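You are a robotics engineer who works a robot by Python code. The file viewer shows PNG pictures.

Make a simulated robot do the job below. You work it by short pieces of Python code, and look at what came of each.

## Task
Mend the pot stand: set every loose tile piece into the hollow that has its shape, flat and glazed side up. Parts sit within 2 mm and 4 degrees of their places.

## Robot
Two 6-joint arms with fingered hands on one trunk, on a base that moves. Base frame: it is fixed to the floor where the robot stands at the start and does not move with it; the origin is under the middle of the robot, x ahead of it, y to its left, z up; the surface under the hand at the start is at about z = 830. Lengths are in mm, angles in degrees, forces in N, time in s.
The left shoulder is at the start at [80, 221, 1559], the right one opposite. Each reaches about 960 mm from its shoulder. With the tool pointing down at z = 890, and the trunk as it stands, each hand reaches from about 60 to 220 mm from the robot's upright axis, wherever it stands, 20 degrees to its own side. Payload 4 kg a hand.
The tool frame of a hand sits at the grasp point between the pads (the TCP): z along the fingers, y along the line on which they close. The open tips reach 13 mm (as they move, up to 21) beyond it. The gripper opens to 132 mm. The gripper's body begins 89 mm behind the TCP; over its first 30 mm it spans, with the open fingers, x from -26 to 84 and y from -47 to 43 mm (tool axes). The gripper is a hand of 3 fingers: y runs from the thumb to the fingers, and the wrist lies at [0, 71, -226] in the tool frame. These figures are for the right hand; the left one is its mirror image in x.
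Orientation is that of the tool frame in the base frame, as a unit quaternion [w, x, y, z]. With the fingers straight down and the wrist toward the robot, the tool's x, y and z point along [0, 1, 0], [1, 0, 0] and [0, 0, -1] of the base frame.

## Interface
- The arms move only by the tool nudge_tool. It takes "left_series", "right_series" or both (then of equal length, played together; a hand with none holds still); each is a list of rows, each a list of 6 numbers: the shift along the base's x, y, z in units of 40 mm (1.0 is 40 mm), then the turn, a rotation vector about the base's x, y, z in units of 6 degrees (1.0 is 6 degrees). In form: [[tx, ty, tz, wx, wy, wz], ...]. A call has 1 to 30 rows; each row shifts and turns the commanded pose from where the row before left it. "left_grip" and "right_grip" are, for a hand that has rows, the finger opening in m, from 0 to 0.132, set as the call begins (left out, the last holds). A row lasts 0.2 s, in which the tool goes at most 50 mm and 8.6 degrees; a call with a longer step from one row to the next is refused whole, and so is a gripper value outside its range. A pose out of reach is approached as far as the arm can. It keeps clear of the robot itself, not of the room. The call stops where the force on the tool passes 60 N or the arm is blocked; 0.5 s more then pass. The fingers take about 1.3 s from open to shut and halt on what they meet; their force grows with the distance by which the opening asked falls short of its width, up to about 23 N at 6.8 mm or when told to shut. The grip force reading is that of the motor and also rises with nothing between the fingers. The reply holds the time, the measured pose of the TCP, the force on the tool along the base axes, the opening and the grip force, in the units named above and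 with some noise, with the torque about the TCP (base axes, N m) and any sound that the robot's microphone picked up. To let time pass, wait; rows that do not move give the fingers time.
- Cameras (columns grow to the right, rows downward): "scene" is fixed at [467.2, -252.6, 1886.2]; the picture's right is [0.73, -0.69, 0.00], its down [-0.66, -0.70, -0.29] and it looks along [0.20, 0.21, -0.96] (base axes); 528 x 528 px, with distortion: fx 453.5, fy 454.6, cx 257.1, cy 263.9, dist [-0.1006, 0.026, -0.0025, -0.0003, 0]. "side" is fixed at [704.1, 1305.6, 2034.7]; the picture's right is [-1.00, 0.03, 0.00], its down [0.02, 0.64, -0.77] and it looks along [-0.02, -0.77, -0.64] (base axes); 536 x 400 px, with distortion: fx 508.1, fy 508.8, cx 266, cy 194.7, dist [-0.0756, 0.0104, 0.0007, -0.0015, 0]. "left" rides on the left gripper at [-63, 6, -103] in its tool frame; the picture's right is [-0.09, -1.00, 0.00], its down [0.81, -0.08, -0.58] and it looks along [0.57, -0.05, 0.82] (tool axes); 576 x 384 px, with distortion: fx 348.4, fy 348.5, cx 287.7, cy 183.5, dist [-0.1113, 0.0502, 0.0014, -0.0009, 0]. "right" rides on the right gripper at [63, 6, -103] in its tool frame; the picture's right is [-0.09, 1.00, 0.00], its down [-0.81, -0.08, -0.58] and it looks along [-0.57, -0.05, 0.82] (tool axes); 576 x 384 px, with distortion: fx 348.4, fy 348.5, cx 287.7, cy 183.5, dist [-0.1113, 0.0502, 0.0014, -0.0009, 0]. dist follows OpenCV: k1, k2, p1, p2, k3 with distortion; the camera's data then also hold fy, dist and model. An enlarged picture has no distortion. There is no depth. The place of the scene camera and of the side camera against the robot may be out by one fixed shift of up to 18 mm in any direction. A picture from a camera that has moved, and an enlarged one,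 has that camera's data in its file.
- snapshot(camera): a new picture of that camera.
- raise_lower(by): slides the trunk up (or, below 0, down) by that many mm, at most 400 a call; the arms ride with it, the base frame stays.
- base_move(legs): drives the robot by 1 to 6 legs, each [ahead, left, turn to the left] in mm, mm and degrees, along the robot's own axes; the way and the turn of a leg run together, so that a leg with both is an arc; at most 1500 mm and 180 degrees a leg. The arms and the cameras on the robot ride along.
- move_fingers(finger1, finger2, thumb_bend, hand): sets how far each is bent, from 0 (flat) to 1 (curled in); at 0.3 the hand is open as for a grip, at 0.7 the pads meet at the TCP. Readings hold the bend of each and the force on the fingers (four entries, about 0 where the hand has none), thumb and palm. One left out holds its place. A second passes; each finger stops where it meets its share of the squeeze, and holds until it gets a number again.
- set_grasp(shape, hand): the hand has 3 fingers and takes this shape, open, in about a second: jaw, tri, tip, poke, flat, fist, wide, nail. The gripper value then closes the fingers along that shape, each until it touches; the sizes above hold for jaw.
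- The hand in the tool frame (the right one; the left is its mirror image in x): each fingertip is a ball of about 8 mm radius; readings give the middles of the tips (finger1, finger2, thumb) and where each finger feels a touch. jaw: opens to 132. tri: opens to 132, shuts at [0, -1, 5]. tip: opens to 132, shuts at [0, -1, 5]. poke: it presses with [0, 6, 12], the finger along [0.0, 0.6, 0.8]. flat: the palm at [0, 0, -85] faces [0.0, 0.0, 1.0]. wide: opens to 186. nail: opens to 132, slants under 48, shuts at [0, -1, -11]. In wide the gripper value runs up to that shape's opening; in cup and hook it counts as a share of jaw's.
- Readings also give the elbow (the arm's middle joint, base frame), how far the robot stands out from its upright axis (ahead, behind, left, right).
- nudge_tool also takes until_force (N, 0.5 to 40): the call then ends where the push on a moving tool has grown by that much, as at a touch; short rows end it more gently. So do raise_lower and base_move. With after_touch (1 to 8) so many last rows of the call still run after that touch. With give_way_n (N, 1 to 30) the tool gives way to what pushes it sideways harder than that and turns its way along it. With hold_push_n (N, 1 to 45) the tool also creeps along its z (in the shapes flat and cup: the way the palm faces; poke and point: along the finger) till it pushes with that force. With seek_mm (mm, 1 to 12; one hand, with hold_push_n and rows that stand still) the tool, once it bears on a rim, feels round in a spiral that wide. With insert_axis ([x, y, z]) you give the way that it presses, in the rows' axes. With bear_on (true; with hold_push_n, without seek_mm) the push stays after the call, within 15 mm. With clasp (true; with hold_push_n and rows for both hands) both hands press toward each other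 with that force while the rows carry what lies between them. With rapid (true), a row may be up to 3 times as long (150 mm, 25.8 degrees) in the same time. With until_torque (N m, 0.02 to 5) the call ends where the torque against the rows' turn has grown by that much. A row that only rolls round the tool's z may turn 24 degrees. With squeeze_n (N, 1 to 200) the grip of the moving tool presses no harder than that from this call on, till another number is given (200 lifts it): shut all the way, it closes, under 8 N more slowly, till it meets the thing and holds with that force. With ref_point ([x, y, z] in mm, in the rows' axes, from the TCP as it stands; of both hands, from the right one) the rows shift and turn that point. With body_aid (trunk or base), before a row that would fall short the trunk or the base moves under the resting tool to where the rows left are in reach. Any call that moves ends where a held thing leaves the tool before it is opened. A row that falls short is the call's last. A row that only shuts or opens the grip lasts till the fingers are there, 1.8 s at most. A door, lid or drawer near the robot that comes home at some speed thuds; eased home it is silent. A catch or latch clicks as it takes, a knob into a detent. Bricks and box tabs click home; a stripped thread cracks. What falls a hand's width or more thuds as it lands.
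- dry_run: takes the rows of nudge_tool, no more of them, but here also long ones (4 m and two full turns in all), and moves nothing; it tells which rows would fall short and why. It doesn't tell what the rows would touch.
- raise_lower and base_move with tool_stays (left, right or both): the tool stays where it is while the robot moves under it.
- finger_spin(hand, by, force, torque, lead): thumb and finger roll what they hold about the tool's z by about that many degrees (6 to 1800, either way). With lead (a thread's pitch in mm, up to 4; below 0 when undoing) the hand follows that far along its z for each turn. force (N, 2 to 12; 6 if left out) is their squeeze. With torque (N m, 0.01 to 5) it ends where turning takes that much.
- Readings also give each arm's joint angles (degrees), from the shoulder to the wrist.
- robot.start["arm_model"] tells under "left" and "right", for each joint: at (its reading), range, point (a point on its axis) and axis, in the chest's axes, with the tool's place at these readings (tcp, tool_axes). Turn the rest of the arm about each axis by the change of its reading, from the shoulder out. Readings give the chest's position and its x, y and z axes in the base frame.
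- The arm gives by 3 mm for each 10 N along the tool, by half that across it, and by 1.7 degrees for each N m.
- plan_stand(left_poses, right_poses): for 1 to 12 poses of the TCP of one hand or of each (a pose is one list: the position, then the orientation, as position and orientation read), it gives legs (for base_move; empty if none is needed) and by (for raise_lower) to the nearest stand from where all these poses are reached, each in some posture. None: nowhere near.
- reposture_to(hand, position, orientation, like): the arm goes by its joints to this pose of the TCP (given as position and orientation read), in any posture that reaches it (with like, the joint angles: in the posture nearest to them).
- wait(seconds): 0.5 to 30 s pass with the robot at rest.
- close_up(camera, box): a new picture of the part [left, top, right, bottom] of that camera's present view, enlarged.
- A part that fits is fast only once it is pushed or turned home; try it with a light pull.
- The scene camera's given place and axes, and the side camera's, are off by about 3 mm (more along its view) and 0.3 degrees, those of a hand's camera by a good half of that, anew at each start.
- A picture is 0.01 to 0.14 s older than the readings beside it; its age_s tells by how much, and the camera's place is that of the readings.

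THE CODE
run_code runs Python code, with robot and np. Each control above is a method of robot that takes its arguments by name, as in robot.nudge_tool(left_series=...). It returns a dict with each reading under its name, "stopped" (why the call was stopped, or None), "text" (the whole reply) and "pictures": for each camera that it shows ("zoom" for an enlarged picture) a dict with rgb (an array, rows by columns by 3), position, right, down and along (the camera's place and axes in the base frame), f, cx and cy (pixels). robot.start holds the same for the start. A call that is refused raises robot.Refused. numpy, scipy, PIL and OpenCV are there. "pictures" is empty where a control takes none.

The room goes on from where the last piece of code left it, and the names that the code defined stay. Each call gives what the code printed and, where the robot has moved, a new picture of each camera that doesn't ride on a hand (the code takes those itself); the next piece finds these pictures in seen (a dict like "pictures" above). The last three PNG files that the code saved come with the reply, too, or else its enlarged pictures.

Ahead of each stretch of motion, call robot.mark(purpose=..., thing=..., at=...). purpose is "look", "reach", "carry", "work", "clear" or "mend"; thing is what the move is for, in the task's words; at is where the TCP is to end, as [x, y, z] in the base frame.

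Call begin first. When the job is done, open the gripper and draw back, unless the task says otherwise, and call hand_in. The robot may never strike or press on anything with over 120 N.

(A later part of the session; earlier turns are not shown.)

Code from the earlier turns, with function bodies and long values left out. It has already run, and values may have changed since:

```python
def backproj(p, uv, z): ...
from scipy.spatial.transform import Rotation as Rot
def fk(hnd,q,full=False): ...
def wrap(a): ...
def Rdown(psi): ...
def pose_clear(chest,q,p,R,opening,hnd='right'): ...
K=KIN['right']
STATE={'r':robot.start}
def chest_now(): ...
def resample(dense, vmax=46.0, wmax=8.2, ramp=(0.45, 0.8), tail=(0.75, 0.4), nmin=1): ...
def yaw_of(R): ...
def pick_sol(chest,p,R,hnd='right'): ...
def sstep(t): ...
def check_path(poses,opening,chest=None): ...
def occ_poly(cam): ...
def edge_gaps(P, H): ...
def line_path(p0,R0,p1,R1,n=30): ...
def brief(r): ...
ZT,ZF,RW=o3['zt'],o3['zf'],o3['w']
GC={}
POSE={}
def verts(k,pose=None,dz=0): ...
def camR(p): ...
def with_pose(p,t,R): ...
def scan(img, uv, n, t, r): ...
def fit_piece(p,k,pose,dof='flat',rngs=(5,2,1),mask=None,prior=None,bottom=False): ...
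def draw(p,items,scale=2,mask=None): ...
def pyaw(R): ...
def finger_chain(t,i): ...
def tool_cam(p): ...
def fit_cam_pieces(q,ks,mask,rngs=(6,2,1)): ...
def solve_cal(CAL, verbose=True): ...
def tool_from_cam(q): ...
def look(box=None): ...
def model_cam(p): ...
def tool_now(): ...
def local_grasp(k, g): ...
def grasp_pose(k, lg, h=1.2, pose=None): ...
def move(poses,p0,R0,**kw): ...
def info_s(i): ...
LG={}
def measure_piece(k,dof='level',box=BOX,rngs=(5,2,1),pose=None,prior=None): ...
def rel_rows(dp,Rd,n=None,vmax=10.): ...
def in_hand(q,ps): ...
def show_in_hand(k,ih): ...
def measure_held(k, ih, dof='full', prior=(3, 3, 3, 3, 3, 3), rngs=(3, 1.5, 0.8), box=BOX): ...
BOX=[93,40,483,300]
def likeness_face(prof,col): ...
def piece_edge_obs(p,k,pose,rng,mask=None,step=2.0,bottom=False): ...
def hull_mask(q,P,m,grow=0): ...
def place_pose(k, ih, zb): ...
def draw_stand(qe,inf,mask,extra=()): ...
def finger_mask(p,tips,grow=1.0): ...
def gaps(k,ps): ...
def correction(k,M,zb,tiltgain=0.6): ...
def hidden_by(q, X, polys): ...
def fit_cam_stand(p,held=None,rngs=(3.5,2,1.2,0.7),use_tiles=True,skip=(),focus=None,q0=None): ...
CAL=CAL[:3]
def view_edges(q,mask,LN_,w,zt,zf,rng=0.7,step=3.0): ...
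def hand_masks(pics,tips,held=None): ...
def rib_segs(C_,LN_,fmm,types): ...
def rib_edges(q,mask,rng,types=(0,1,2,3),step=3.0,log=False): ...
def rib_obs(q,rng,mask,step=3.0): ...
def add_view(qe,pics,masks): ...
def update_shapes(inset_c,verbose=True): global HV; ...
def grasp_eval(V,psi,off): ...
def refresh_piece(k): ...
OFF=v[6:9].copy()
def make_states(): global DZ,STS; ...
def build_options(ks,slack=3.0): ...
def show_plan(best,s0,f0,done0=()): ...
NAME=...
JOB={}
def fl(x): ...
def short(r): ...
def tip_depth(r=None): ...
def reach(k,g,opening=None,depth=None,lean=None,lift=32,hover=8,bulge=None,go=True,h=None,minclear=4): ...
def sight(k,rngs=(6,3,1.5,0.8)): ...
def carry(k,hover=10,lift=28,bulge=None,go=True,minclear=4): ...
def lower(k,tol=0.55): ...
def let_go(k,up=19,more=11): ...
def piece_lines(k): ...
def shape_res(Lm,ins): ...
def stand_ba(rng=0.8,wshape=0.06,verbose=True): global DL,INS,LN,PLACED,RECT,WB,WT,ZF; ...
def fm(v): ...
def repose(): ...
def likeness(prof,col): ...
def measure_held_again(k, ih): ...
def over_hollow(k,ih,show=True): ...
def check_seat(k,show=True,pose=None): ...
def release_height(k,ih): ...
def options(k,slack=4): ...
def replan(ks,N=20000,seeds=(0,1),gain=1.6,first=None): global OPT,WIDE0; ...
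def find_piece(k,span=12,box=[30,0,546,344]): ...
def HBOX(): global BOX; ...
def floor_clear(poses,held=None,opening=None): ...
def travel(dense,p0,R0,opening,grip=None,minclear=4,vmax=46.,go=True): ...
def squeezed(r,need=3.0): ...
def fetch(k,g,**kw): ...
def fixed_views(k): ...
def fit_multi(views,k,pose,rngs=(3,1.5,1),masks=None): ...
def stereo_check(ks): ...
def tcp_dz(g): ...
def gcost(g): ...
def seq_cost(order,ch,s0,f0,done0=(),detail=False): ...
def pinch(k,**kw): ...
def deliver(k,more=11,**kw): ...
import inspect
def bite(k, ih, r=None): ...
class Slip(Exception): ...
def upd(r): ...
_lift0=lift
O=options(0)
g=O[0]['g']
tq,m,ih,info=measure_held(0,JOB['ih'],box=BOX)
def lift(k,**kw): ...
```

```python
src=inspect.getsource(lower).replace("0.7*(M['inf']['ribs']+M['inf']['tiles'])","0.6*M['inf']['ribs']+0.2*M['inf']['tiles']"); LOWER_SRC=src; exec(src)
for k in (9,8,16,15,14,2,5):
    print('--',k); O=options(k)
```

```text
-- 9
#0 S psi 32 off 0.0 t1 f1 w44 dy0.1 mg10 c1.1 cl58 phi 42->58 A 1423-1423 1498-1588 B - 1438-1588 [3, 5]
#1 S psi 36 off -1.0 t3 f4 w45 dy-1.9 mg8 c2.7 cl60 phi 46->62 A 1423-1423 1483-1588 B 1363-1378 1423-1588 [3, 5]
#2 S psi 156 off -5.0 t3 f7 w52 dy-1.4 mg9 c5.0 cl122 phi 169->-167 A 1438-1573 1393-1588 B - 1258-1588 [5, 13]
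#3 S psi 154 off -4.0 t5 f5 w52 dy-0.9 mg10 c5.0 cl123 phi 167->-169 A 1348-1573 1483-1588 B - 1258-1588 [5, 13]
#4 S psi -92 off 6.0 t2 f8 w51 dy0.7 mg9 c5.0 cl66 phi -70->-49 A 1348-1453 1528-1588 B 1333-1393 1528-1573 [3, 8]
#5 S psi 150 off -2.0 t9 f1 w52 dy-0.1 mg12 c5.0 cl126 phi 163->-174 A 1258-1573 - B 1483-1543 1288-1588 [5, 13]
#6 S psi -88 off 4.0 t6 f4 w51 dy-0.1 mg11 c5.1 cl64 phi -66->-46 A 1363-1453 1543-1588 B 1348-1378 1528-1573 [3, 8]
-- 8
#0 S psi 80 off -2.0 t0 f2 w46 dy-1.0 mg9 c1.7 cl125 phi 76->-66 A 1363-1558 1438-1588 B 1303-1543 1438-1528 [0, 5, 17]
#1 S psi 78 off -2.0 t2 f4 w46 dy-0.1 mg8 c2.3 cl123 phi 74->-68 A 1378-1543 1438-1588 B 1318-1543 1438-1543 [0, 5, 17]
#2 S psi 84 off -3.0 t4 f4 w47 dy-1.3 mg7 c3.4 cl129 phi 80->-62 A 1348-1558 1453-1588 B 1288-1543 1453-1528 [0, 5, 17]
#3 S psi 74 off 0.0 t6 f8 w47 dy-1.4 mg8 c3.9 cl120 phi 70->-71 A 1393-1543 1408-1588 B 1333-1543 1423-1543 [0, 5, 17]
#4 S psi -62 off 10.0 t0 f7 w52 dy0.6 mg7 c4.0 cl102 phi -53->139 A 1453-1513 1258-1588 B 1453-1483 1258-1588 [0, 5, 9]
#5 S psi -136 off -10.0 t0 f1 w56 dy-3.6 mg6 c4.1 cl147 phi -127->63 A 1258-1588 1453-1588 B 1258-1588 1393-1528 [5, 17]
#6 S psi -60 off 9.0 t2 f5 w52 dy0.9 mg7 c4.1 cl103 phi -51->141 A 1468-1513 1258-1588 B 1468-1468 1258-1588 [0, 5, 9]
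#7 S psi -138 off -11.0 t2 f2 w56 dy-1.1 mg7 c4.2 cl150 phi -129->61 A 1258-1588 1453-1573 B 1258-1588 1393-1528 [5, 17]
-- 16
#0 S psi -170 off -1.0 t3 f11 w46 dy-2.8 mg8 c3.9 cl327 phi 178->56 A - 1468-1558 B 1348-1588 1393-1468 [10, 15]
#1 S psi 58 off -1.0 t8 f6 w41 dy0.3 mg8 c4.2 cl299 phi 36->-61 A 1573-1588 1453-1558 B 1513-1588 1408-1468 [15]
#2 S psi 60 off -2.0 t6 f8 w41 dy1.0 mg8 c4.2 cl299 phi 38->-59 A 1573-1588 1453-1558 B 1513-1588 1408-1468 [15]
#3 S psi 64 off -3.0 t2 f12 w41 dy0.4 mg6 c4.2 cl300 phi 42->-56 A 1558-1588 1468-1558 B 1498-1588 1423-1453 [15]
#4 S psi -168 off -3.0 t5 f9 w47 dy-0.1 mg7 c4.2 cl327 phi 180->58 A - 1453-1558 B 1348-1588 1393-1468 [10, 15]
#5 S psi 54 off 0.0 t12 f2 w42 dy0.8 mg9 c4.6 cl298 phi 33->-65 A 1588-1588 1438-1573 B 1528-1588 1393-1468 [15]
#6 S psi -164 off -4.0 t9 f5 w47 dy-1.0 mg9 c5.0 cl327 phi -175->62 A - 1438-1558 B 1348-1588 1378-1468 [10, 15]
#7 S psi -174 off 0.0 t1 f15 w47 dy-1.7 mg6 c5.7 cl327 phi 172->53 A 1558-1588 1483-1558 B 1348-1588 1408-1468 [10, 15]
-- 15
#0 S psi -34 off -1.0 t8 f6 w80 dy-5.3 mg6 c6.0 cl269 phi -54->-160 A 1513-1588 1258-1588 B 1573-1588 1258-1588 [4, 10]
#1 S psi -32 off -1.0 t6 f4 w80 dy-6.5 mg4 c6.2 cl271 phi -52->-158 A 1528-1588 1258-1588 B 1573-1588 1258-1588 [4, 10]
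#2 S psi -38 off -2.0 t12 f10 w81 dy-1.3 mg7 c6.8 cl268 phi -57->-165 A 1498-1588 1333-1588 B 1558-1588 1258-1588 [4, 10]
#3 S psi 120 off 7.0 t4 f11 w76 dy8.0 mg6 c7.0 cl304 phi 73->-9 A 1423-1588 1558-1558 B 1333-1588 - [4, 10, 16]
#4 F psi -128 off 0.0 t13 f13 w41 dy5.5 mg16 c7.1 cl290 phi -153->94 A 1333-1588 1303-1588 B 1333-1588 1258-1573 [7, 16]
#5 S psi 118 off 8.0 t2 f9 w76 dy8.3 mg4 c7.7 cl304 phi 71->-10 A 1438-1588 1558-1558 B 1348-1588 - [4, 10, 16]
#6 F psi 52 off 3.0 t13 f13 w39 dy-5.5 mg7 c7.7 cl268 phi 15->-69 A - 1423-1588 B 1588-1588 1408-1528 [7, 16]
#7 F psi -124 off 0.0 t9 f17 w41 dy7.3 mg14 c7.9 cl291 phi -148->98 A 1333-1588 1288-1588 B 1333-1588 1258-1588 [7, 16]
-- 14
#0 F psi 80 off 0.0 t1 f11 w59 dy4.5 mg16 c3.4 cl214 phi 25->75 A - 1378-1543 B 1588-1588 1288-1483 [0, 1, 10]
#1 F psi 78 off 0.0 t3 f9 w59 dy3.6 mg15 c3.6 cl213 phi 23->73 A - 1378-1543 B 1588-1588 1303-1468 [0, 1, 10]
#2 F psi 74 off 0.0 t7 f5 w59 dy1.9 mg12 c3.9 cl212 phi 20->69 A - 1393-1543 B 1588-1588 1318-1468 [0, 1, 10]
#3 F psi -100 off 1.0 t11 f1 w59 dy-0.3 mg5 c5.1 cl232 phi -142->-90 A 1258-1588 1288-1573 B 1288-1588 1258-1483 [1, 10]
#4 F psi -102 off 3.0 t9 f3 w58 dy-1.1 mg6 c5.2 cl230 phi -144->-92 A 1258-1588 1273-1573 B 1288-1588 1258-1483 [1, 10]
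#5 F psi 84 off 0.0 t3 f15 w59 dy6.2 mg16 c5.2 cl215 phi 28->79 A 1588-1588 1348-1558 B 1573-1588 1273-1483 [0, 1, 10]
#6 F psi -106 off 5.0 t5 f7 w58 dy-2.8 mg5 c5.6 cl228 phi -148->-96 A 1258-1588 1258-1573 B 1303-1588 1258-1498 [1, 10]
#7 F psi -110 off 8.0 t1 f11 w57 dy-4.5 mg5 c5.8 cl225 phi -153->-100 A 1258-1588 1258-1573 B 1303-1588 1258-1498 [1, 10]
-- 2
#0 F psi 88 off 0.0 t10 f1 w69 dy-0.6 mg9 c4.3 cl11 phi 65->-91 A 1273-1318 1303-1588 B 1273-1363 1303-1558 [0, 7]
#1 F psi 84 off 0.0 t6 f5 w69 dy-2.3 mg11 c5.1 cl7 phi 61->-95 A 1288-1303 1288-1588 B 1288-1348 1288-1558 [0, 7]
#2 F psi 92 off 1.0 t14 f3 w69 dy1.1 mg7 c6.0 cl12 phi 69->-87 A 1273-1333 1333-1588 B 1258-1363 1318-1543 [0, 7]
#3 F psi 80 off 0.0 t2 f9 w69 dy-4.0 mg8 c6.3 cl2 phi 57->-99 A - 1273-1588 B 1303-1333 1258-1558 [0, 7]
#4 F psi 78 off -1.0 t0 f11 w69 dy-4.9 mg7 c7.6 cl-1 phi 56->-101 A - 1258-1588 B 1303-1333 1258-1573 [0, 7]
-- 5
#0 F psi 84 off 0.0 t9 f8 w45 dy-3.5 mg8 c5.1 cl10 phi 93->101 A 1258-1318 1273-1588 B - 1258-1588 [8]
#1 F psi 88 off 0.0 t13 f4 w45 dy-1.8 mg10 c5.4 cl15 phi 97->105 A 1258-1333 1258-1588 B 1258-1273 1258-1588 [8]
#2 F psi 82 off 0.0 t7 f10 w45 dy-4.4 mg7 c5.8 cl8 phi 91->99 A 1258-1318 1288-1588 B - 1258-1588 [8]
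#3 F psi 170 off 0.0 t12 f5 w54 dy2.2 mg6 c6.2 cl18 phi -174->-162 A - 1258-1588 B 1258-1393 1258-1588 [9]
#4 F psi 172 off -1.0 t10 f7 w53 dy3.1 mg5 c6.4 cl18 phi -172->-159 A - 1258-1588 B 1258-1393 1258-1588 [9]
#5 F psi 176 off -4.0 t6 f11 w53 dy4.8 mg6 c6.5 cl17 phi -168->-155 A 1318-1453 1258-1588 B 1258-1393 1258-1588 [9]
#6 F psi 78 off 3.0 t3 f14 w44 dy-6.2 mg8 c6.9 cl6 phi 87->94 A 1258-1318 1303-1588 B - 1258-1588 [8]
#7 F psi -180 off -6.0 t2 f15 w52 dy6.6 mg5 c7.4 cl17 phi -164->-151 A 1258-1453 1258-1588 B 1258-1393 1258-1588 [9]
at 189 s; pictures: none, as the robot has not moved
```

```python
O=options(9); g=O[0]['g']; lg=local_grasp(9,g); pg,Rg=grasp_pose(9,lg,h=0); ch=chest_now()
for z in range(1380,1590,15):
    c2=(ch[0]+[0,0,z-ch[0][2]],ch[1]); q,m=pick_sol(c2,pg,Rg)
    print(z,None if q is None else (np.round(q),np.round(m),pose_clear(c2,q,pg,Rg,56)))
```

```text
#0 S psi 32 off 0.0 t1 f1 w44 dy0.1 mg10 c1.1 cl58 phi 42->58 A 1423-1423 1498-1588 B - 1438-1588 [3, 5]
#1 S psi 36 off -1.0 t3 f4 w45 dy-1.9 mg8 c2.7 cl60 phi 46->62 A 1423-1423 1483-1588 B 1363-1378 1423-1588 [3, 5]
#2 S psi 156 off -5.0 t3 f7 w52 dy-1.4 mg9 c5.0 cl122 phi 169->-167 A 1438-1573 1393-1588 B - 1258-1588 [5, 13]
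#3 S psi 154 off -4.0 t5 f5 w52 dy-0.9 mg10 c5.0 cl123 phi 167->-169 A 1348-1573 1483-1588 B - 1258-1588 [5, 13]
#4 S psi -92 off 6.0 t2 f8 w51 dy0.7 mg9 c5.0 cl66 phi -70->-49 A 1348-1453 1528-1588 B 1333-1393 1528-1573 [3, 8]
#5 S psi 150 off -2.0 t9 f1 w52 dy-0.1 mg12 c5.0 cl126 phi 163->-174 A 1258-1573 - B 1483-1543 1288-1588 [5, 13]
#6 S psi -88 off 4.0 t6 f4 w51 dy-0.1 mg11 c5.1 cl64 phi -66->-46 A 1363-1453 1543-1588 B 1348-1378 1528-1573 [3, 8]
1380 (array([  46.,   41.,   47.,  -29., -116.,  -48.]), array([ 61.,  83.,  45., 135.,  -1., 124.]), np.float64(58.24217350818742))
1395 (array([  46.,   41.,   43.,  -28., -113.,  -46.]), array([ 61.,  83.,  41., 136.,   2., 126.]), np.float64(58.65805256962972))
1410 (array([  46.,   43.,   38.,  -27., -110.,  -45.]), array([ 61.,  81.,  36., 137.,   5., 127.]), np.float64(59.10494576613496))
1425 (array([  46.,   44.,   32.,  -27., -107.,  -43.]), array([ 61.,  80.,  30., 137.,   8., 129.]), np.float64(59.612227016190786))
1440 (array([  46.,   48.,   23.,  -26., -101.,  -40.]), array([ 61.,  76.,  21., 138.,  14., 132.]), np.float64(60.28737478296671))
1455 None
1470 None
1485 None
1500 None
1515 None
1530 None
1545 None
1560 None
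1575 None
at 189 s; pictures: none, as the robot has not moved
```

```python
p=robot.snapshot(camera='scene')['pictures']['scene']
BOARD=np.array([backproj(p,np.array(uv,float),837.3).ravel()[:2] for uv in [(336,237),(240,348),(92,219),(193,122)]]); print(np.round(BOARD), np.round(backproj(p,np.array([311,238.]),846.3)), np.round(POSE[8][0]))
O=options(8); g=O[0]['g']; print(np.round(g['tips']))
try:
    ok=fetch(8,g); print(ok)
except AssertionError as e: print('ASSERT',e)
```

```text
[[ 874. -106.]
 [ 518. -142.]
 [ 463.  350.]
 [ 833.  386.]] [[824. -67. 846.]] [826. -65. 846.]
#0 S psi 80 off -2.0 t0 f2 w46 dy-1.0 mg9 c1.7 cl125 phi 76->-66 A 1363-1558 1438-1588 B 1303-1543 1438-1528 [0, 5, 17]
#1 S psi 78 off -2.0 t2 f4 w46 dy-0.1 mg8 c2.3 cl123 phi 74->-68 A 1378-1543 1438-1588 B 1318-1543 1438-1543 [0, 5, 17]
#2 S psi 84 off -3.0 t4 f4 w47 dy-1.3 mg7 c3.4 cl129 phi 80->-62 A 1348-1558 1453-1588 B 1288-1543 1453-1528 [0, 5, 17]
#3 S psi 74 off 0.0 t6 f8 w47 dy-1.4 mg8 c3.9 cl120 phi 70->-71 A 1393-1543 1408-1588 B 1333-1543 1423-1543 [0, 5, 17]
#4 S psi -62 off 10.0 t0 f7 w52 dy0.6 mg7 c4.0 cl102 phi -53->139 A 1453-1513 1258-1588 B 1453-1483 1258-1588 [0, 5, 9]
#5 S psi -136 off -10.0 t0 f1 w56 dy-3.6 mg6 c4.1 cl147 phi -127->63 A 1258-1588 1453-1588 B 1258-1588 1393-1528 [5, 17]
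#6 S psi -60 off 9.0 t2 f5 w52 dy0.9 mg7 c4.1 cl103 phi -51->141 A 1468-1513 1258-1588 B 1468-1468 1258-1588 [0, 5, 9]
#7 S psi -138 off -11.0 t2 f2 w56 dy-1.1 mg7 c4.2 cl150 phi -129->61 A 1258-1588 1453-1573 B 1258-1588 1393-1528 [5, 17]
[[821. -32.]
 [845. -35.]
 [823. -94.]]
 path {'n': 22, 'unreach': 0, 'margins': array([ 35.,  81.,  48., 126.,   3.,  97.]), 'clear': np.float64(121.0), 'tilt': np.float64(21.4)} heights [16, 14, 13, 11, 10, 9, 8, 8, 9, 10, 11, 12, 14, 16, 18, 20, 21, 28, 27, 25, 19, 6]
 t 193.7  p [827.2 -64.  871.1] yaw 79.9 [0.6 0.1] F [-0.1, -0.4, -0.2] w 57.4 ff [0.1, 0.0, 0.0] tips [[12.3, 36.1, 5.9], [-11.6, 37.6, 5.3], [0.7, -38.4, 4.2]]  [] chest z 1512.5
 piece moved by [ 1.1  0.9 -0.7] -0.0 {'n': 96, 'nall': 96, 'rms': 0.054, 'edges': [17, 15, 30, 10, 24]}
 down [  4.1  -0.8 -17.8]
 t 195.9 STOP stopped in row 9 (right hand): the force on the tool changed by as muc p [831.  -64.6 852.1] yaw 80.0 [ 0.4 -0.3] F [0.4, 0.9, 0.6] w 57.4 ff [0.1, 0.0, 0.7] tips [[12.3, 36.1, 5.9], [-11.6, 37.6, 5.3], [0.7, -38.4, 4.2]] [None, None, [3.3, -40.7, 14.4]] [] chest z 1512.5
 t 197.3  p [830.8 -65.  852.3] yaw 79.9 [ 0.4 -0.3] F [-0.4, 0.3, 0.4] w 43.2 ff [2.1, 2.1, 5.3] tips [[12.0, 28.2, 4.8], [-11.4, 28.9, 4.5], [-0.3, -31.0, 3.7]] [[8.6, 24.5, 6.9], [-7.9, 24.0, 6.6], [0.3, -26.1, 7.1]] [] chest z 1512.5
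grasp point in tool [-0.25 -1.57  5.87] turn [0.72 0.18 0.26]
   {'n': 70, 'nall': 70, 'rms': 0.024, 'edges': [9, 15, 20, 10, 16]} grip force 4.4
 bite at the pinch [1.3 1.7 1.9]
 t 198.3  p [829.4 -65.4 865.9] yaw 79.9 [ 0.6 -0.3] F [0.3, 0.8, -1.2] w 43.2 ff [2.2, 2.2, 4.2] tips [[12.0, 28.2, 4.8], [-11.4, 28.9, 4.5], [-0.3, -31.0, 3.7]] [[7.8, 24.5, 5.6], [-7.6, 23.5, 6.3], [0.8, -24.2, 6.6]] [] chest z 1512.5
grasp point in tool [-0.23 -1.54  5.96] turn [ 0.43 -0.12  0.23]
   {'n': 70, 'nall': 70, 'rms': 0.028, 'edges': [9, 15, 20, 10, 16]}
 bite [1.4 1.6 2.1]
lift ok True
True
at 198 s; pictures: scene, side, sight.png, held.png
```

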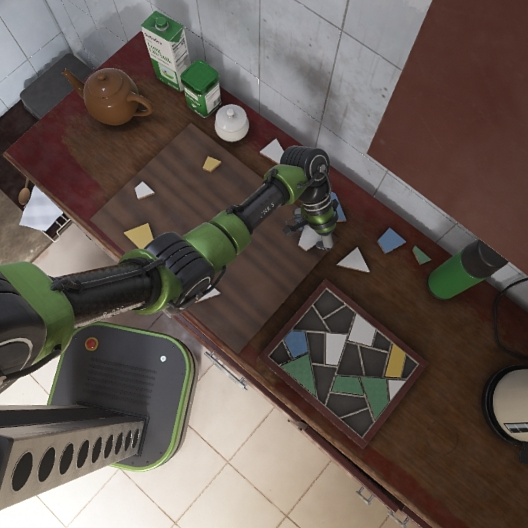

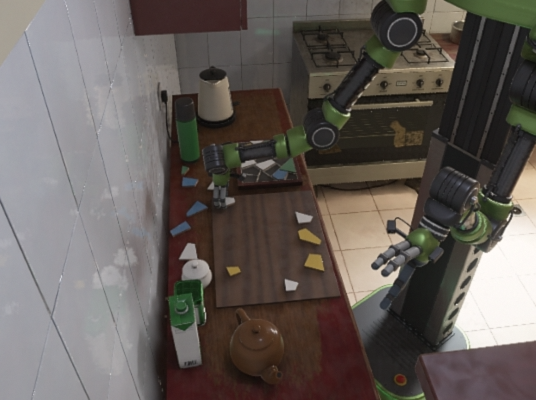

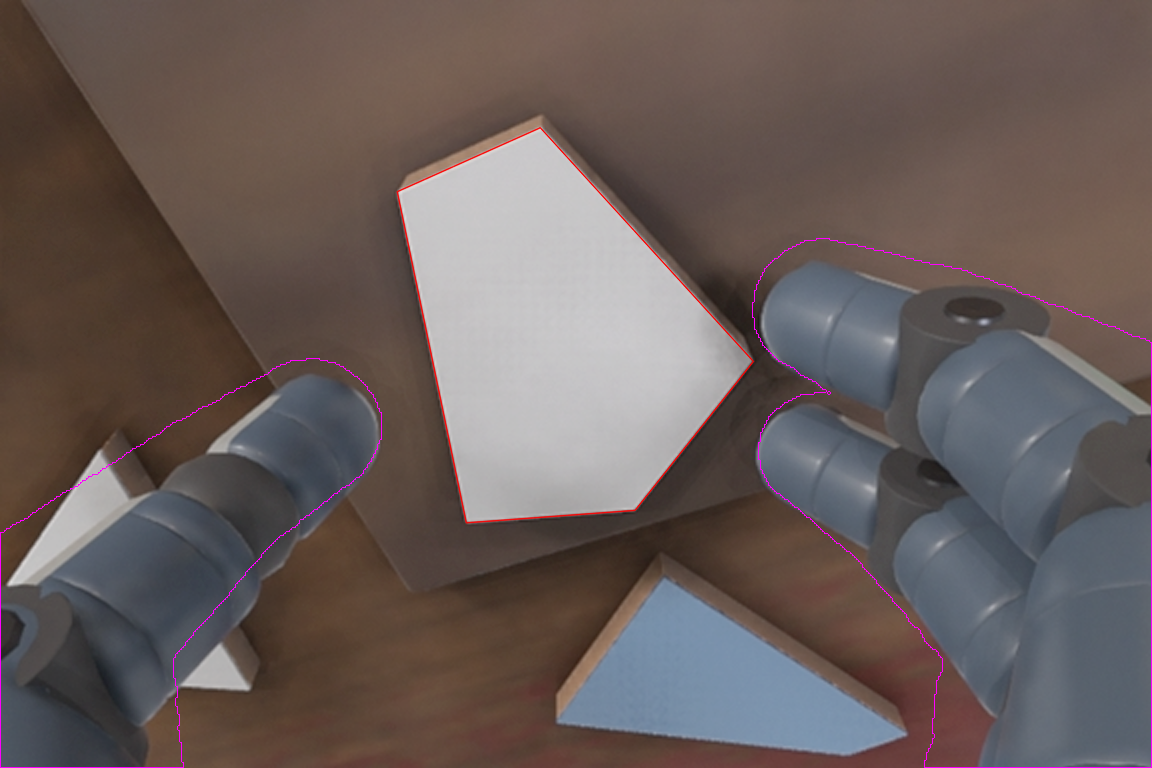

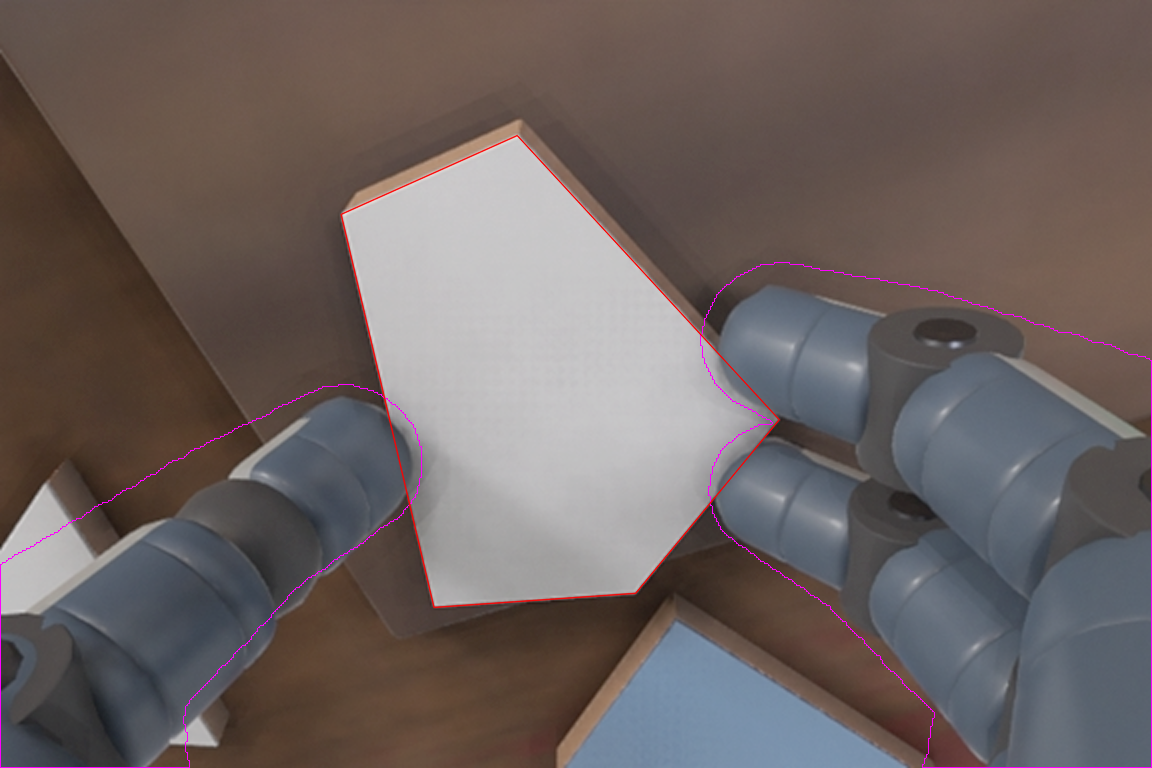

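```python
try:
    deliver(8,lift=34,hover=12)
except AssertionError as e: print('ASSERT',e)
```

```text
path {'n': 26, 'unreach': 0, 'margins': array([ 35.,  76.,  58., 126.,   6.,  97.]), 'clear': np.float64(121.6), 'tilt': np.float64(24.7)} heights [21, 33, 36, 37, 36, 33, 30, 28, 27, 22, 21, 20, 20, 20, 20, 20, 20, 20, 21, 22, 24, 26, 28, 27, 21, 8]
 t 204.2  p [ 730.8 -258.4  878.6] yaw -102.3 [-0.5  0. ] F [-0.5, 0.8, -0.4] w 43.1 ff [2.1, 2.2, 3.9] tips [[12.0, 28.2, 4.8], [-11.4, 28.9, 4.5], [-0.3, -31.0, 3.7]] [[8.4, 24.2, 5.6], [-7.4, 24.1, 6.6], [-0.9, -23.2, 5.8]] [] chest z 1513.5
   in hand [-0.3 -1.4  6.3] 66 67 0.041 | stand 300 291 133 0.19 [-1.52  2.33  0.52] | over hollow [ 1.84 -1.36 11.94] [-0.4  0.  -0. ] gaps [ 2.1  3.7  2.6 -0.1 -0.4]
 release at 3.0 [3.0, 3.0, -1.0]
 t 205.1  p [ 728.2 -256.4  871.7] yaw -102.1 [-0.5  0. ] F [0.4, 0.5, -0.1] w 43.1 ff [2.2, 2.3, 4.0] tips [[12.0, 28.2, 4.8], [-11.4, 28.9, 4.5], [-0.3, -31.0, 3.7]] [[7.5, 24.4, 5.4], [-7.9, 23.4, 6.5], [-1.0, -24.1, 6.0]] [] chest z 1513.5
   in hand [-0.3 -1.5  6.4] 70 70 0.054 | stand 298 296 126 0.181 [0.31 1.55 0.31] | over hollow [0.09 0.7  4.54] [-0.4  0.1  0. ] gaps [2.1 1.6 1.  1.5 2.2]
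 t 206.1  p [ 728.9 -257.6  870.9] yaw -102.1 [-0.5  0. ] F [0.2, -0.2, -0.8] w 43.1 ff [2.0, 2.3, 4.0] tips [[12.0, 28.2, 4.8], [-11.4, 28.9, 4.5], [-0.3, -31.0, 3.7]] [[7.8, 23.6, 6.0], [-8.7, 23.8, 6.1], [-0.1, -24.4, 5.6]] [] chest z 1513.5
   in hand [-0.3 -1.5  6.5] 68 71 0.054 | stand 290 291 123 0.181 [-1.4   1.63  1.18] | over hollow [-0.14 -0.13  2.95] [-0.4  0.1  0. ] gaps [1.4 1.5 1.9 1.8 1.5]
least gap 1.39
 t 208.4  p [ 728.8 -256.9  888.7] yaw -102.1 [-0.5  0. ] F [0.3, 0.1, 0.0] w 56.1 ff [0.0, 0.0, 0.0] tips [[11.7, 36.2, 4.8], [-11.7, 35.8, 4.6], [-0.6, -36.7, 4.3]]  [] chest z 1513.5
  stand 326 334 143 0.182 | free fit corner heights [-0.1 -0.1  0.   0.2  0.1] {'n': 96, 'nall': 96, 'rms': 0.023, 'edges': [17, 15, 30, 10, 24]}
  flat fit [-0.11 -0.42] -0.2 gaps [1.22 1.6  1.97 1.76 1.21] 96 96 0.034 SEATED
at 208 s; pictures: scene, side, over.png, seat.png
```

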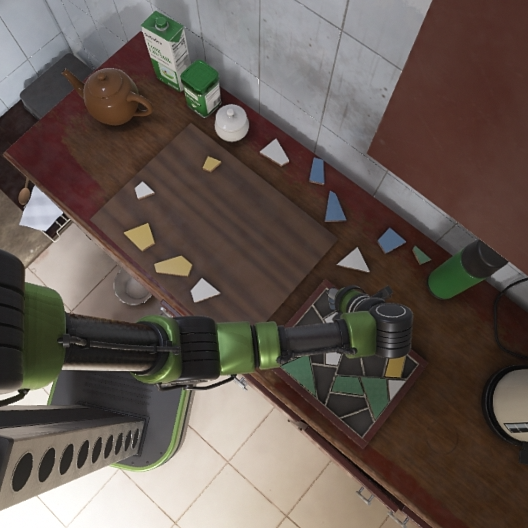

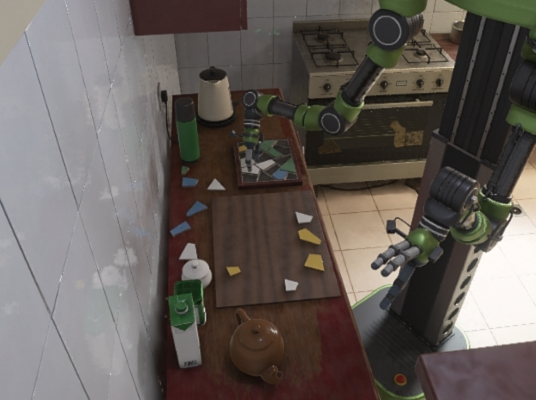

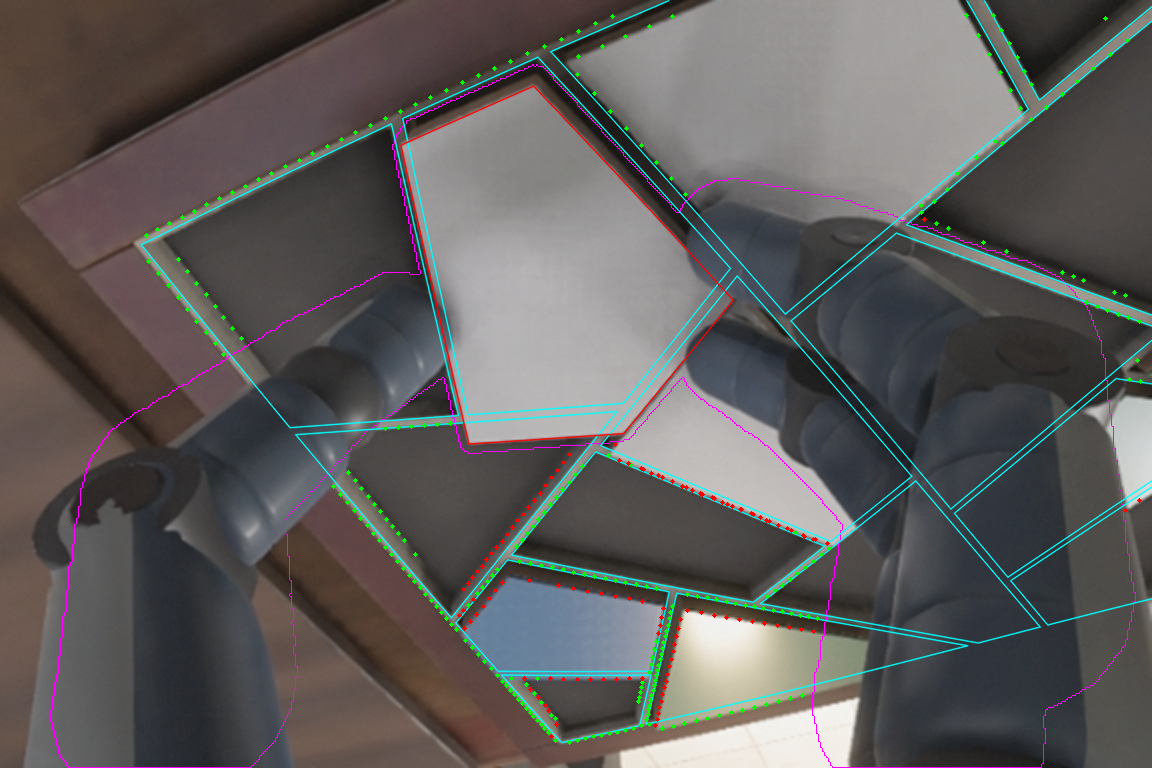

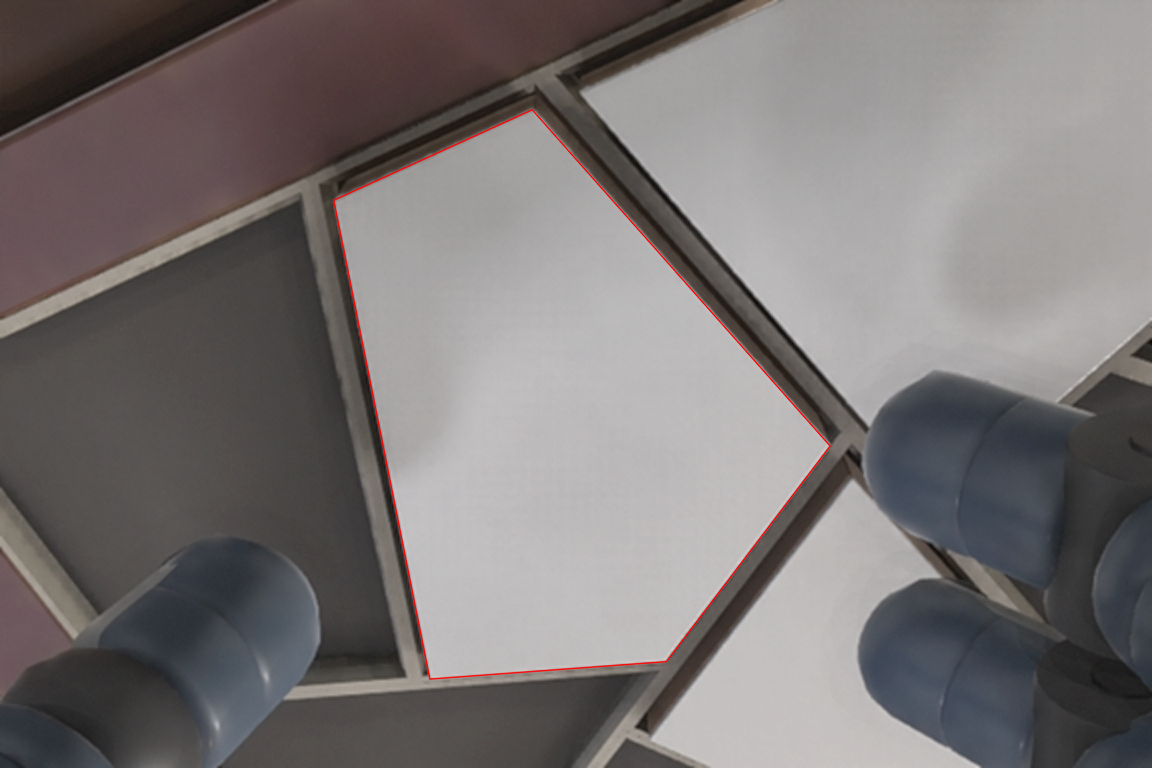

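```python
def arc_path(p0,R0,p1,R1,ztop,chest=None,lead=0.12,trail=0.10,n=120,j6=109.,up0=None,bulge=None,x0=0.,x1=0.):
    # up, across and down in one curve; x0, x1: how much of the start's and the end's height is the trunk's doing
    chest=chest or chest_now(); S=chest[0]+chest[1]@K['S']
    def phi(p,R):
        W=p+R@K['wt']; return wrap(yaw_of(R)-np.degrees(np.arctan2(W[1]-S[1],W[0]-S[0]))), np.degrees(np.arctan2(W[1]-S[1],W[0]-S[0]))
    f0,y0=phi(p0,R0); f1,y1=phi(p1,R1); dpsi=(f1-f0)+wrap(y1-y0); ps0=yaw_of(R0)
    e0=Rot.from_matrix(Rdown(ps0).T@R0).as_rotvec(); e1=Rot.from_matrix(Rdown(ps0+dpsi).T@R1).as_rotvec()
    out=[]; z0=p0[2]-x0; z1=p1[2]-x1
    for t in np.linspace(0,1,n):
        s=sstep((t-lead*0.4)/(1-lead*0.4-trail*0.4)); sr=sstep((t-lead*0.6)/(1-lead*0.6-trail*0.6))
        xy=p0[:2]+(p1[:2]-p0[:2])*s
        if bulge is not None: xy=xy+np.array(bulge)*np.sin(np.pi*s)
        z=ztop-(ztop-z0)*(1-min(t/0.3,1))**2.5-(ztop-z1)*(1-min((1-t)/0.3,1))**2.5+x0*(1-s)+x1*s
        p=np.r_[xy,z]; R=Rdown(ps0+dpsi*sr)@Rot.from_rotvec(e0*(1-sr)+e1*sr).as_matrix()
        if 0<t<1:
            lim=j6+(114.5-j6)*max(1-t/0.12,1-(1-t)/0.12,0)
            for it in range(6):
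                q,m=pick_sol(chest,p,R)
                if q is None or q[4]>=-lim-0.05: break
                q2=q.copy(); q2[4]=-lim; R=chest[1]@fk('right',q2)[1]
        out.append((p,R))
    return out
def trunk(by,**kw):
    r=upd(robot.raise_lower(by=float(by),**kw)); short(r); return r
def hover_pose(k,g,opening,depth=None,lean=None,hover=8):
    lg=local_grasp(k,g); LG[k]=lg
    if depth is None: depth=-1.2 if (STATE['r']['right_shape']=='nail' and opening<=48) else 14.5
    pg,Rg=grasp_pose(k,lg,h=0); pg=pg+Rg[:,2]*(13-depth)
    if lean is not None: Rl=Rot.from_rotvec(np.radians(lean)).as_matrix(); c=pg+Rg[:,2]*(depth-9); pg=c+Rl@(pg-c); Rg=Rl@Rg
    return pg,Rg,depth
def reach(k,g,opening=None,depth=None,lean=None,lift=32,hover=8,bulge=None,go=True,minclear=4,zc=None,x0=0.):
    # zc: the trunk's height for the grasp, if lower than now: the trunk then does the coming down
    opening=opening or round(g['width']+abs(g['dy'])+11); pg,Rg,depth=hover_pose(k,g,opening,depth,lean)
    dz=0 if zc is None else STATE['r']['chest position'][2]-zc; assert dz>=0
    JOB.update(k=k,opening=opening,lean=lean); p0,R0=tool_now(); p1=pg+OFF+[0,0,9+hover]
    ztop=max(p0[2]-x0,p1[2],ZT+3.5+lift+max(depth,tip_depth())-10)
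    if dz>30: p1[2]+=5; p1x=p1+[0,0,dz]; x1=p1x[2]-ztop
    else: p1x=p1+[0,0,dz]; x1=dz
    if dz:
        ch=chest_now(); c2=(ch[0]-[0,0,dz],ch[1]); print(' low end',check_path([(p1,Rg),(pg+OFF,Rg)],opening,c2))
    if go: robot.mark(purpose='reach',thing=NAME[k],at=fl(pg+OFF))
    r=travel(arc_path(p0,R0,p1x,Rg,ztop,bulge=bulge,x0=x0,x1=x1),p0,R0,opening,grip=opening,go=go,minclear=minclear)
    if dz and go: r=trunk(-dz)
    return r
def carry(k,hover=10,lift=28,bulge=None,go=True,minclear=4,high=False):
    p1,R1=place_pose(k,JOB['ih'],ZT+hover); p0,R0=tool_now(); p1=p1+OFF; zt=p1[2]-hover+lift; x0=max(p0[2]-zt,0)
    return travel(arc_path(p0,R0,p1,R1,zt,bulge=bulge,x0=x0),p0,R0,LG[k]['w'],go=go,minclear=minclear)
def tlean(g): return Rdown(g['psi'])[:,0]*-np.degrees(0.7/(g['width']+17))
O=options(9); g=O[0]['g']; print(np.round(g['ang']))
try:
    print(reach(9,g,lean=tlean(g),zc=1420,opening=58,go=False))
except AssertionError as e: print('ASSERT',e)
else:
    reach(9,g,lean=tlean(g),zc=1420,opening=58); print(sight(9))
```

```text
#0 S psi 32 off 0.0 t1 f1 w44 dy0.1 mg10 c1.1 cl58 phi 42->58 A 1423-1423 1498-1588 B - 1438-1588 [3, 5]
#1 S psi 36 off -1.0 t3 f4 w45 dy-1.9 mg8 c2.7 cl60 phi 46->62 A 1423-1423 1483-1588 B 1363-1378 1423-1588 [3, 5]
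#2 S psi 156 off -5.0 t3 f7 w52 dy-1.4 mg9 c5.0 cl122 phi 169->-167 A 1438-1573 1393-1588 B - 1258-1588 [5, 13]
#3 S psi 154 off -4.0 t5 f5 w52 dy-0.9 mg10 c5.0 cl123 phi 167->-169 A 1348-1573 1483-1588 B - 1258-1588 [5, 13]
#4 S psi -92 off 6.0 t2 f8 w51 dy0.7 mg9 c5.0 cl66 phi -70->-49 A 1348-1453 1528-1588 B 1333-1393 1528-1573 [3, 8]
#5 S psi 150 off -2.0 t9 f1 w52 dy-0.1 mg12 c5.0 cl126 phi 163->-174 A 1258-1573 - B 1483-1543 1288-1588 [5, 13]
#6 S psi -88 off 4.0 t6 f4 w51 dy-0.1 mg11 c5.1 cl64 phi -66->-46 A 1363-1453 1543-1588 B 1348-1378 1528-1573 [3, 8]
[ 54. -53.  -1.]
 low end {'n': 2, 'unreach': 0, 'margins': array([ 61.,  81.,  34., 136.,   2., 126.]), 'clear': np.float64(59.7), 'tilt': np.float64(0.7)}
 path {'n': 22, 'unreach': 0, 'margins': array([ 36.,  81.,  41., 128.,   2., 105.]), 'clear': np.float64(59.7), 'tilt': np.float64(27.8)} heights [23, 27, 30, 33, 35, 36, 38, 39, 41, 43, 45, 48, 51, 62, 66, 70, 75, 81, 87, 93, 96, 97]
every row is in reach
right fingertips at the last pose, as now bent (base frame): [[888.0, -148.0, 955.0], [900.0, -168.0, 955.0], [832.0, -196.0, 956.0]]
 low end {'n': 2, 'unreach': 0, 'margins': array([ 61.,  81.,  34., 136.,   2., 126.]), 'clear': np.float64(59.7), 'tilt': np.float64(0.7)}
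 path {'n': 22, 'unreach': 0, 'margins': array([ 36.,  81.,  41., 128.,   2., 105.]), 'clear': np.float64(59.7), 'tilt': np.float64(27.8)} heights [23, 27, 30, 33, 35, 36, 38, 39, 41, 43, 45, 48, 51, 62, 66, 70, 75, 81, 87, 93, 96, 97]
 t 213.3  p [ 864.1 -175.7  959.7] yaw 31.9 [ 0.2 -0.3] F [-0.1, 0.2, -0.1] w 57.9 ff [0.1, 0.0, 0.0] tips [[11.9, 37.1, 5.3], [-12.5, 37.4, 4.8], [-0.1, -38.0, 3.6]]  [] chest z 1512.8
 t 215.2  p [ 863.2 -176.1  866.3] yaw 31.9 [ 0.3 -0.3] F [-0.5, -0.3, 0.1] w 57.9 ff [0.0, 0.0, 0.1] tips [[11.9, 37.1, 5.3], [-12.5, 37.4, 4.8], [-0.1, -38.0, 3.6]]  [] chest z 1419.5
 piece moved by [ 2.3 -0.5 -1.3] -0.0 {'n': 138, 'nall': 138, 'rms': 0.054, 'edges': [33, 39, 66]}
True
at 215 s; pictures: scene, side, sight.png
```

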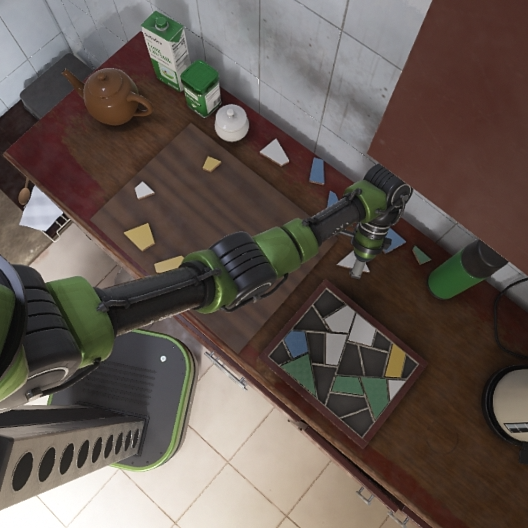

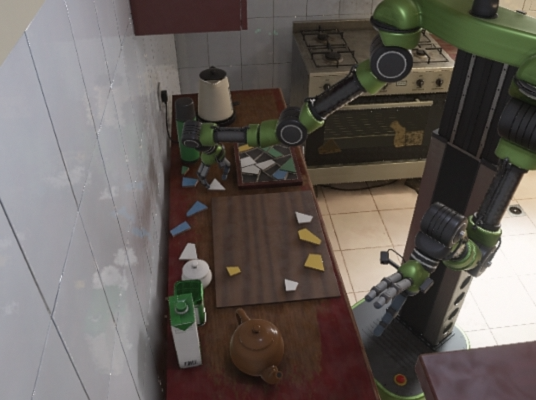

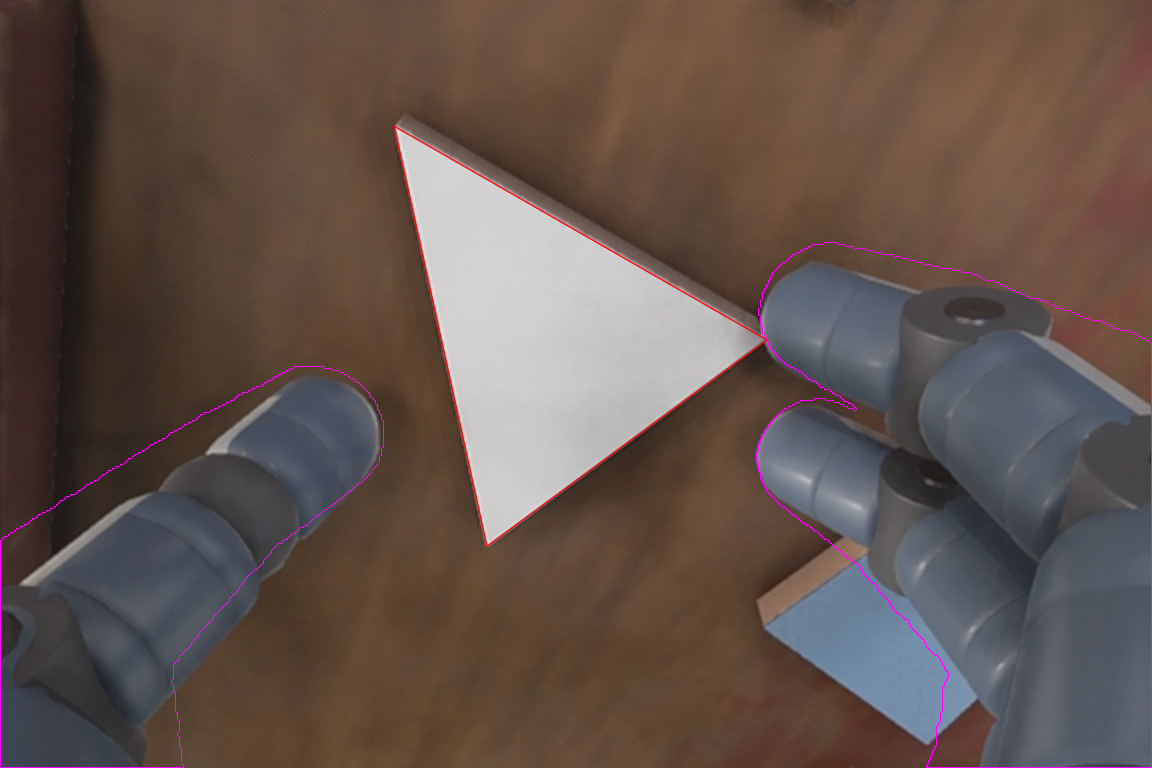

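```python
ok=pinch(9); print(ok)
if ok: ok=lift(9); print('lift',ok)
if ok:
    trunk(1560-STATE['r']['chest position'][2])
    try: deliver(9,more=13,lift=30)
    except AssertionError as e: print('ASSERT',e)
```

```text
down [  2.1  -3.2 -23.1]
 t 217.2 STOP stopped in row 8 (right hand): the force on the tool changed by as muc p [ 866.9 -180.3  844.4] yaw 31.9 [ 0.2 -0.3] F [-0.4, 0.0, -0.6] w 57.9 ff [0.0, 0.0, 0.0] tips [[11.9, 37.1, 5.3], [-12.5, 37.4, 4.8], [-0.1, -38.0, 3.6]]  [] chest z 1419.4
 t 218.6  p [ 866.6 -180.5  844.5] yaw 31.9 [ 0.2 -0.3] F [-0.4, -0.6, 1.0] w 41.0 ff [2.0, 1.9, 5.0] tips [[11.9, 28.0, 4.9], [-12.0, 27.7, 4.9], [-0.1, -29.2, 4.5]] [[6.7, 24.0, 6.5], [-5.7, 23.5, 5.5], [0.2, -24.0, 7.1]] [] chest z 1419.5
grasp point in tool [-1.17 -1.13  6.27] turn [ 0.76 -0.1   1.17]
   {'n': 103, 'nall': 103, 'rms': 0.021, 'edges': [24, 29, 50]} grip force 4.8
True
 bite at the pinch [1.7 1.6 1.5]
 t 219.6  p [ 865.  -180.5  856.7] yaw 31.9 [ 0.3 -0.3] F [0.4, 0.4, 0.3] w 41.0 ff [2.3, 2.2, 4.1] tips [[11.9, 28.0, 4.9], [-12.0, 27.7, 4.9], [-0.1, -29.2, 4.5]] [[5.9, 24.0, 6.5], [-6.0, 24.0, 5.8], [-0.1, -21.6, 5.5]] [] chest z 1419.4
grasp point in tool [-1.07 -1.11  6.26] turn [ 0.34 -0.19  1.17]
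   {'n': 104, 'nall': 104, 'rms': 0.024, 'edges': [24, 29, 51]}
 bite [1.5 1.5 1.6]
lift True
 t 221.8  p [ 866.3 -179.6  996. ] yaw 31.9 [ 0.3 -0.3] F [-0.5, 0.0, 0.3] w 41.0 ff [2.3, 2.3, 4.1] tips [[11.9, 28.0, 4.9], [-12.0, 27.7, 4.9], [-0.1, -29.2, 4.5]] [[6.4, 23.4, 6.8], [-6.3, 24.3, 5.9], [0.0, -22.1, 5.7]] [] chest z 1559.9
 path {'n': 8, 'unreach': 0, 'margins': array([ 54.,  76.,  45., 130.,   4., 111.]), 'clear': np.float64(71.3), 'tilt': np.float64(7.9)} heights [131, 123, 97, 78, 60, 40, 20, 8]
 t 224.2  p [ 683.6 -208.2  877.2] yaw 41.7 [ 0.2 -0.5] F [-0.7, 0.3, -0.9] w 40.8 ff [2.2, 2.2, 3.9] tips [[11.9, 28.0, 4.9], [-12.0, 27.7, 4.9], [-0.1, -29.2, 4.5]] [[5.6, 23.8, 6.0], [-6.1, 24.1, 6.4], [0.5, -22.3, 5.8]] [] chest z 1560.4
   in hand [-1.1 -1.1  6.6] 101 101 0.033 | stand 348 308 213 0.244 [-0.49  0.38  0.57] | over hollow [ 0.59  0.29 11.25] [ 0.2 -0.1 -0.3] gaps [1.  2.1 1.2]
 release at -0.6 [-0.6, -0.6, -1.0]
 t 225.1  p [ 681.1 -208.6  869.7] yaw 42.2 [ 0.3 -0.4] F [-0.4, 0.4, -1.3] w 40.8 ff [2.4, 2.1, 3.8] tips [[11.9, 28.0, 4.9], [-12.0, 27.7, 4.9], [-0.1, -29.2, 4.5]] [[5.7, 23.7, 5.7], [-5.5, 24.0, 6.1], [-0.3, -21.7, 6.0]] [] chest z 1560.4
   in hand [-1.1 -1.   6.5] 104 104 0.028 | stand 346 284 211 0.206 [-0.56  0.12 -0.79] | over hollow [-1.66 -0.06  2.21] [ 0.  -0.2  0.2] gaps [3.1 0.3 1.5]
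 t 226.1  p [ 683.2 -207.7  865.8] yaw 42.2 [ 0.3 -0.4] F [-0.8, -0.3, -0.5] w 40.8 ff [2.3, 2.2, 3.9] tips [[11.9, 28.0, 4.9], [-12.0, 27.7, 4.9], [-0.1, -29.2, 4.5]] [[5.4, 24.2, 6.1], [-6.0, 24.6, 6.0], [-0.5, -22.1, 5.5]] [] chest z 1560.4
   in hand [-1.2 -1.   6.5] 104 104 0.027 | stand 267 257 204 0.246 [-0.96 -0.4  -0.43] | over hollow [-0.09  0.88 -0.41] [ 0.1 -0.2  0.2] gaps [1.7 2.  0.6]
least gap 0.63
NOT CENTRED
at 226 s; pictures: scene, side, held.png, over.png
```

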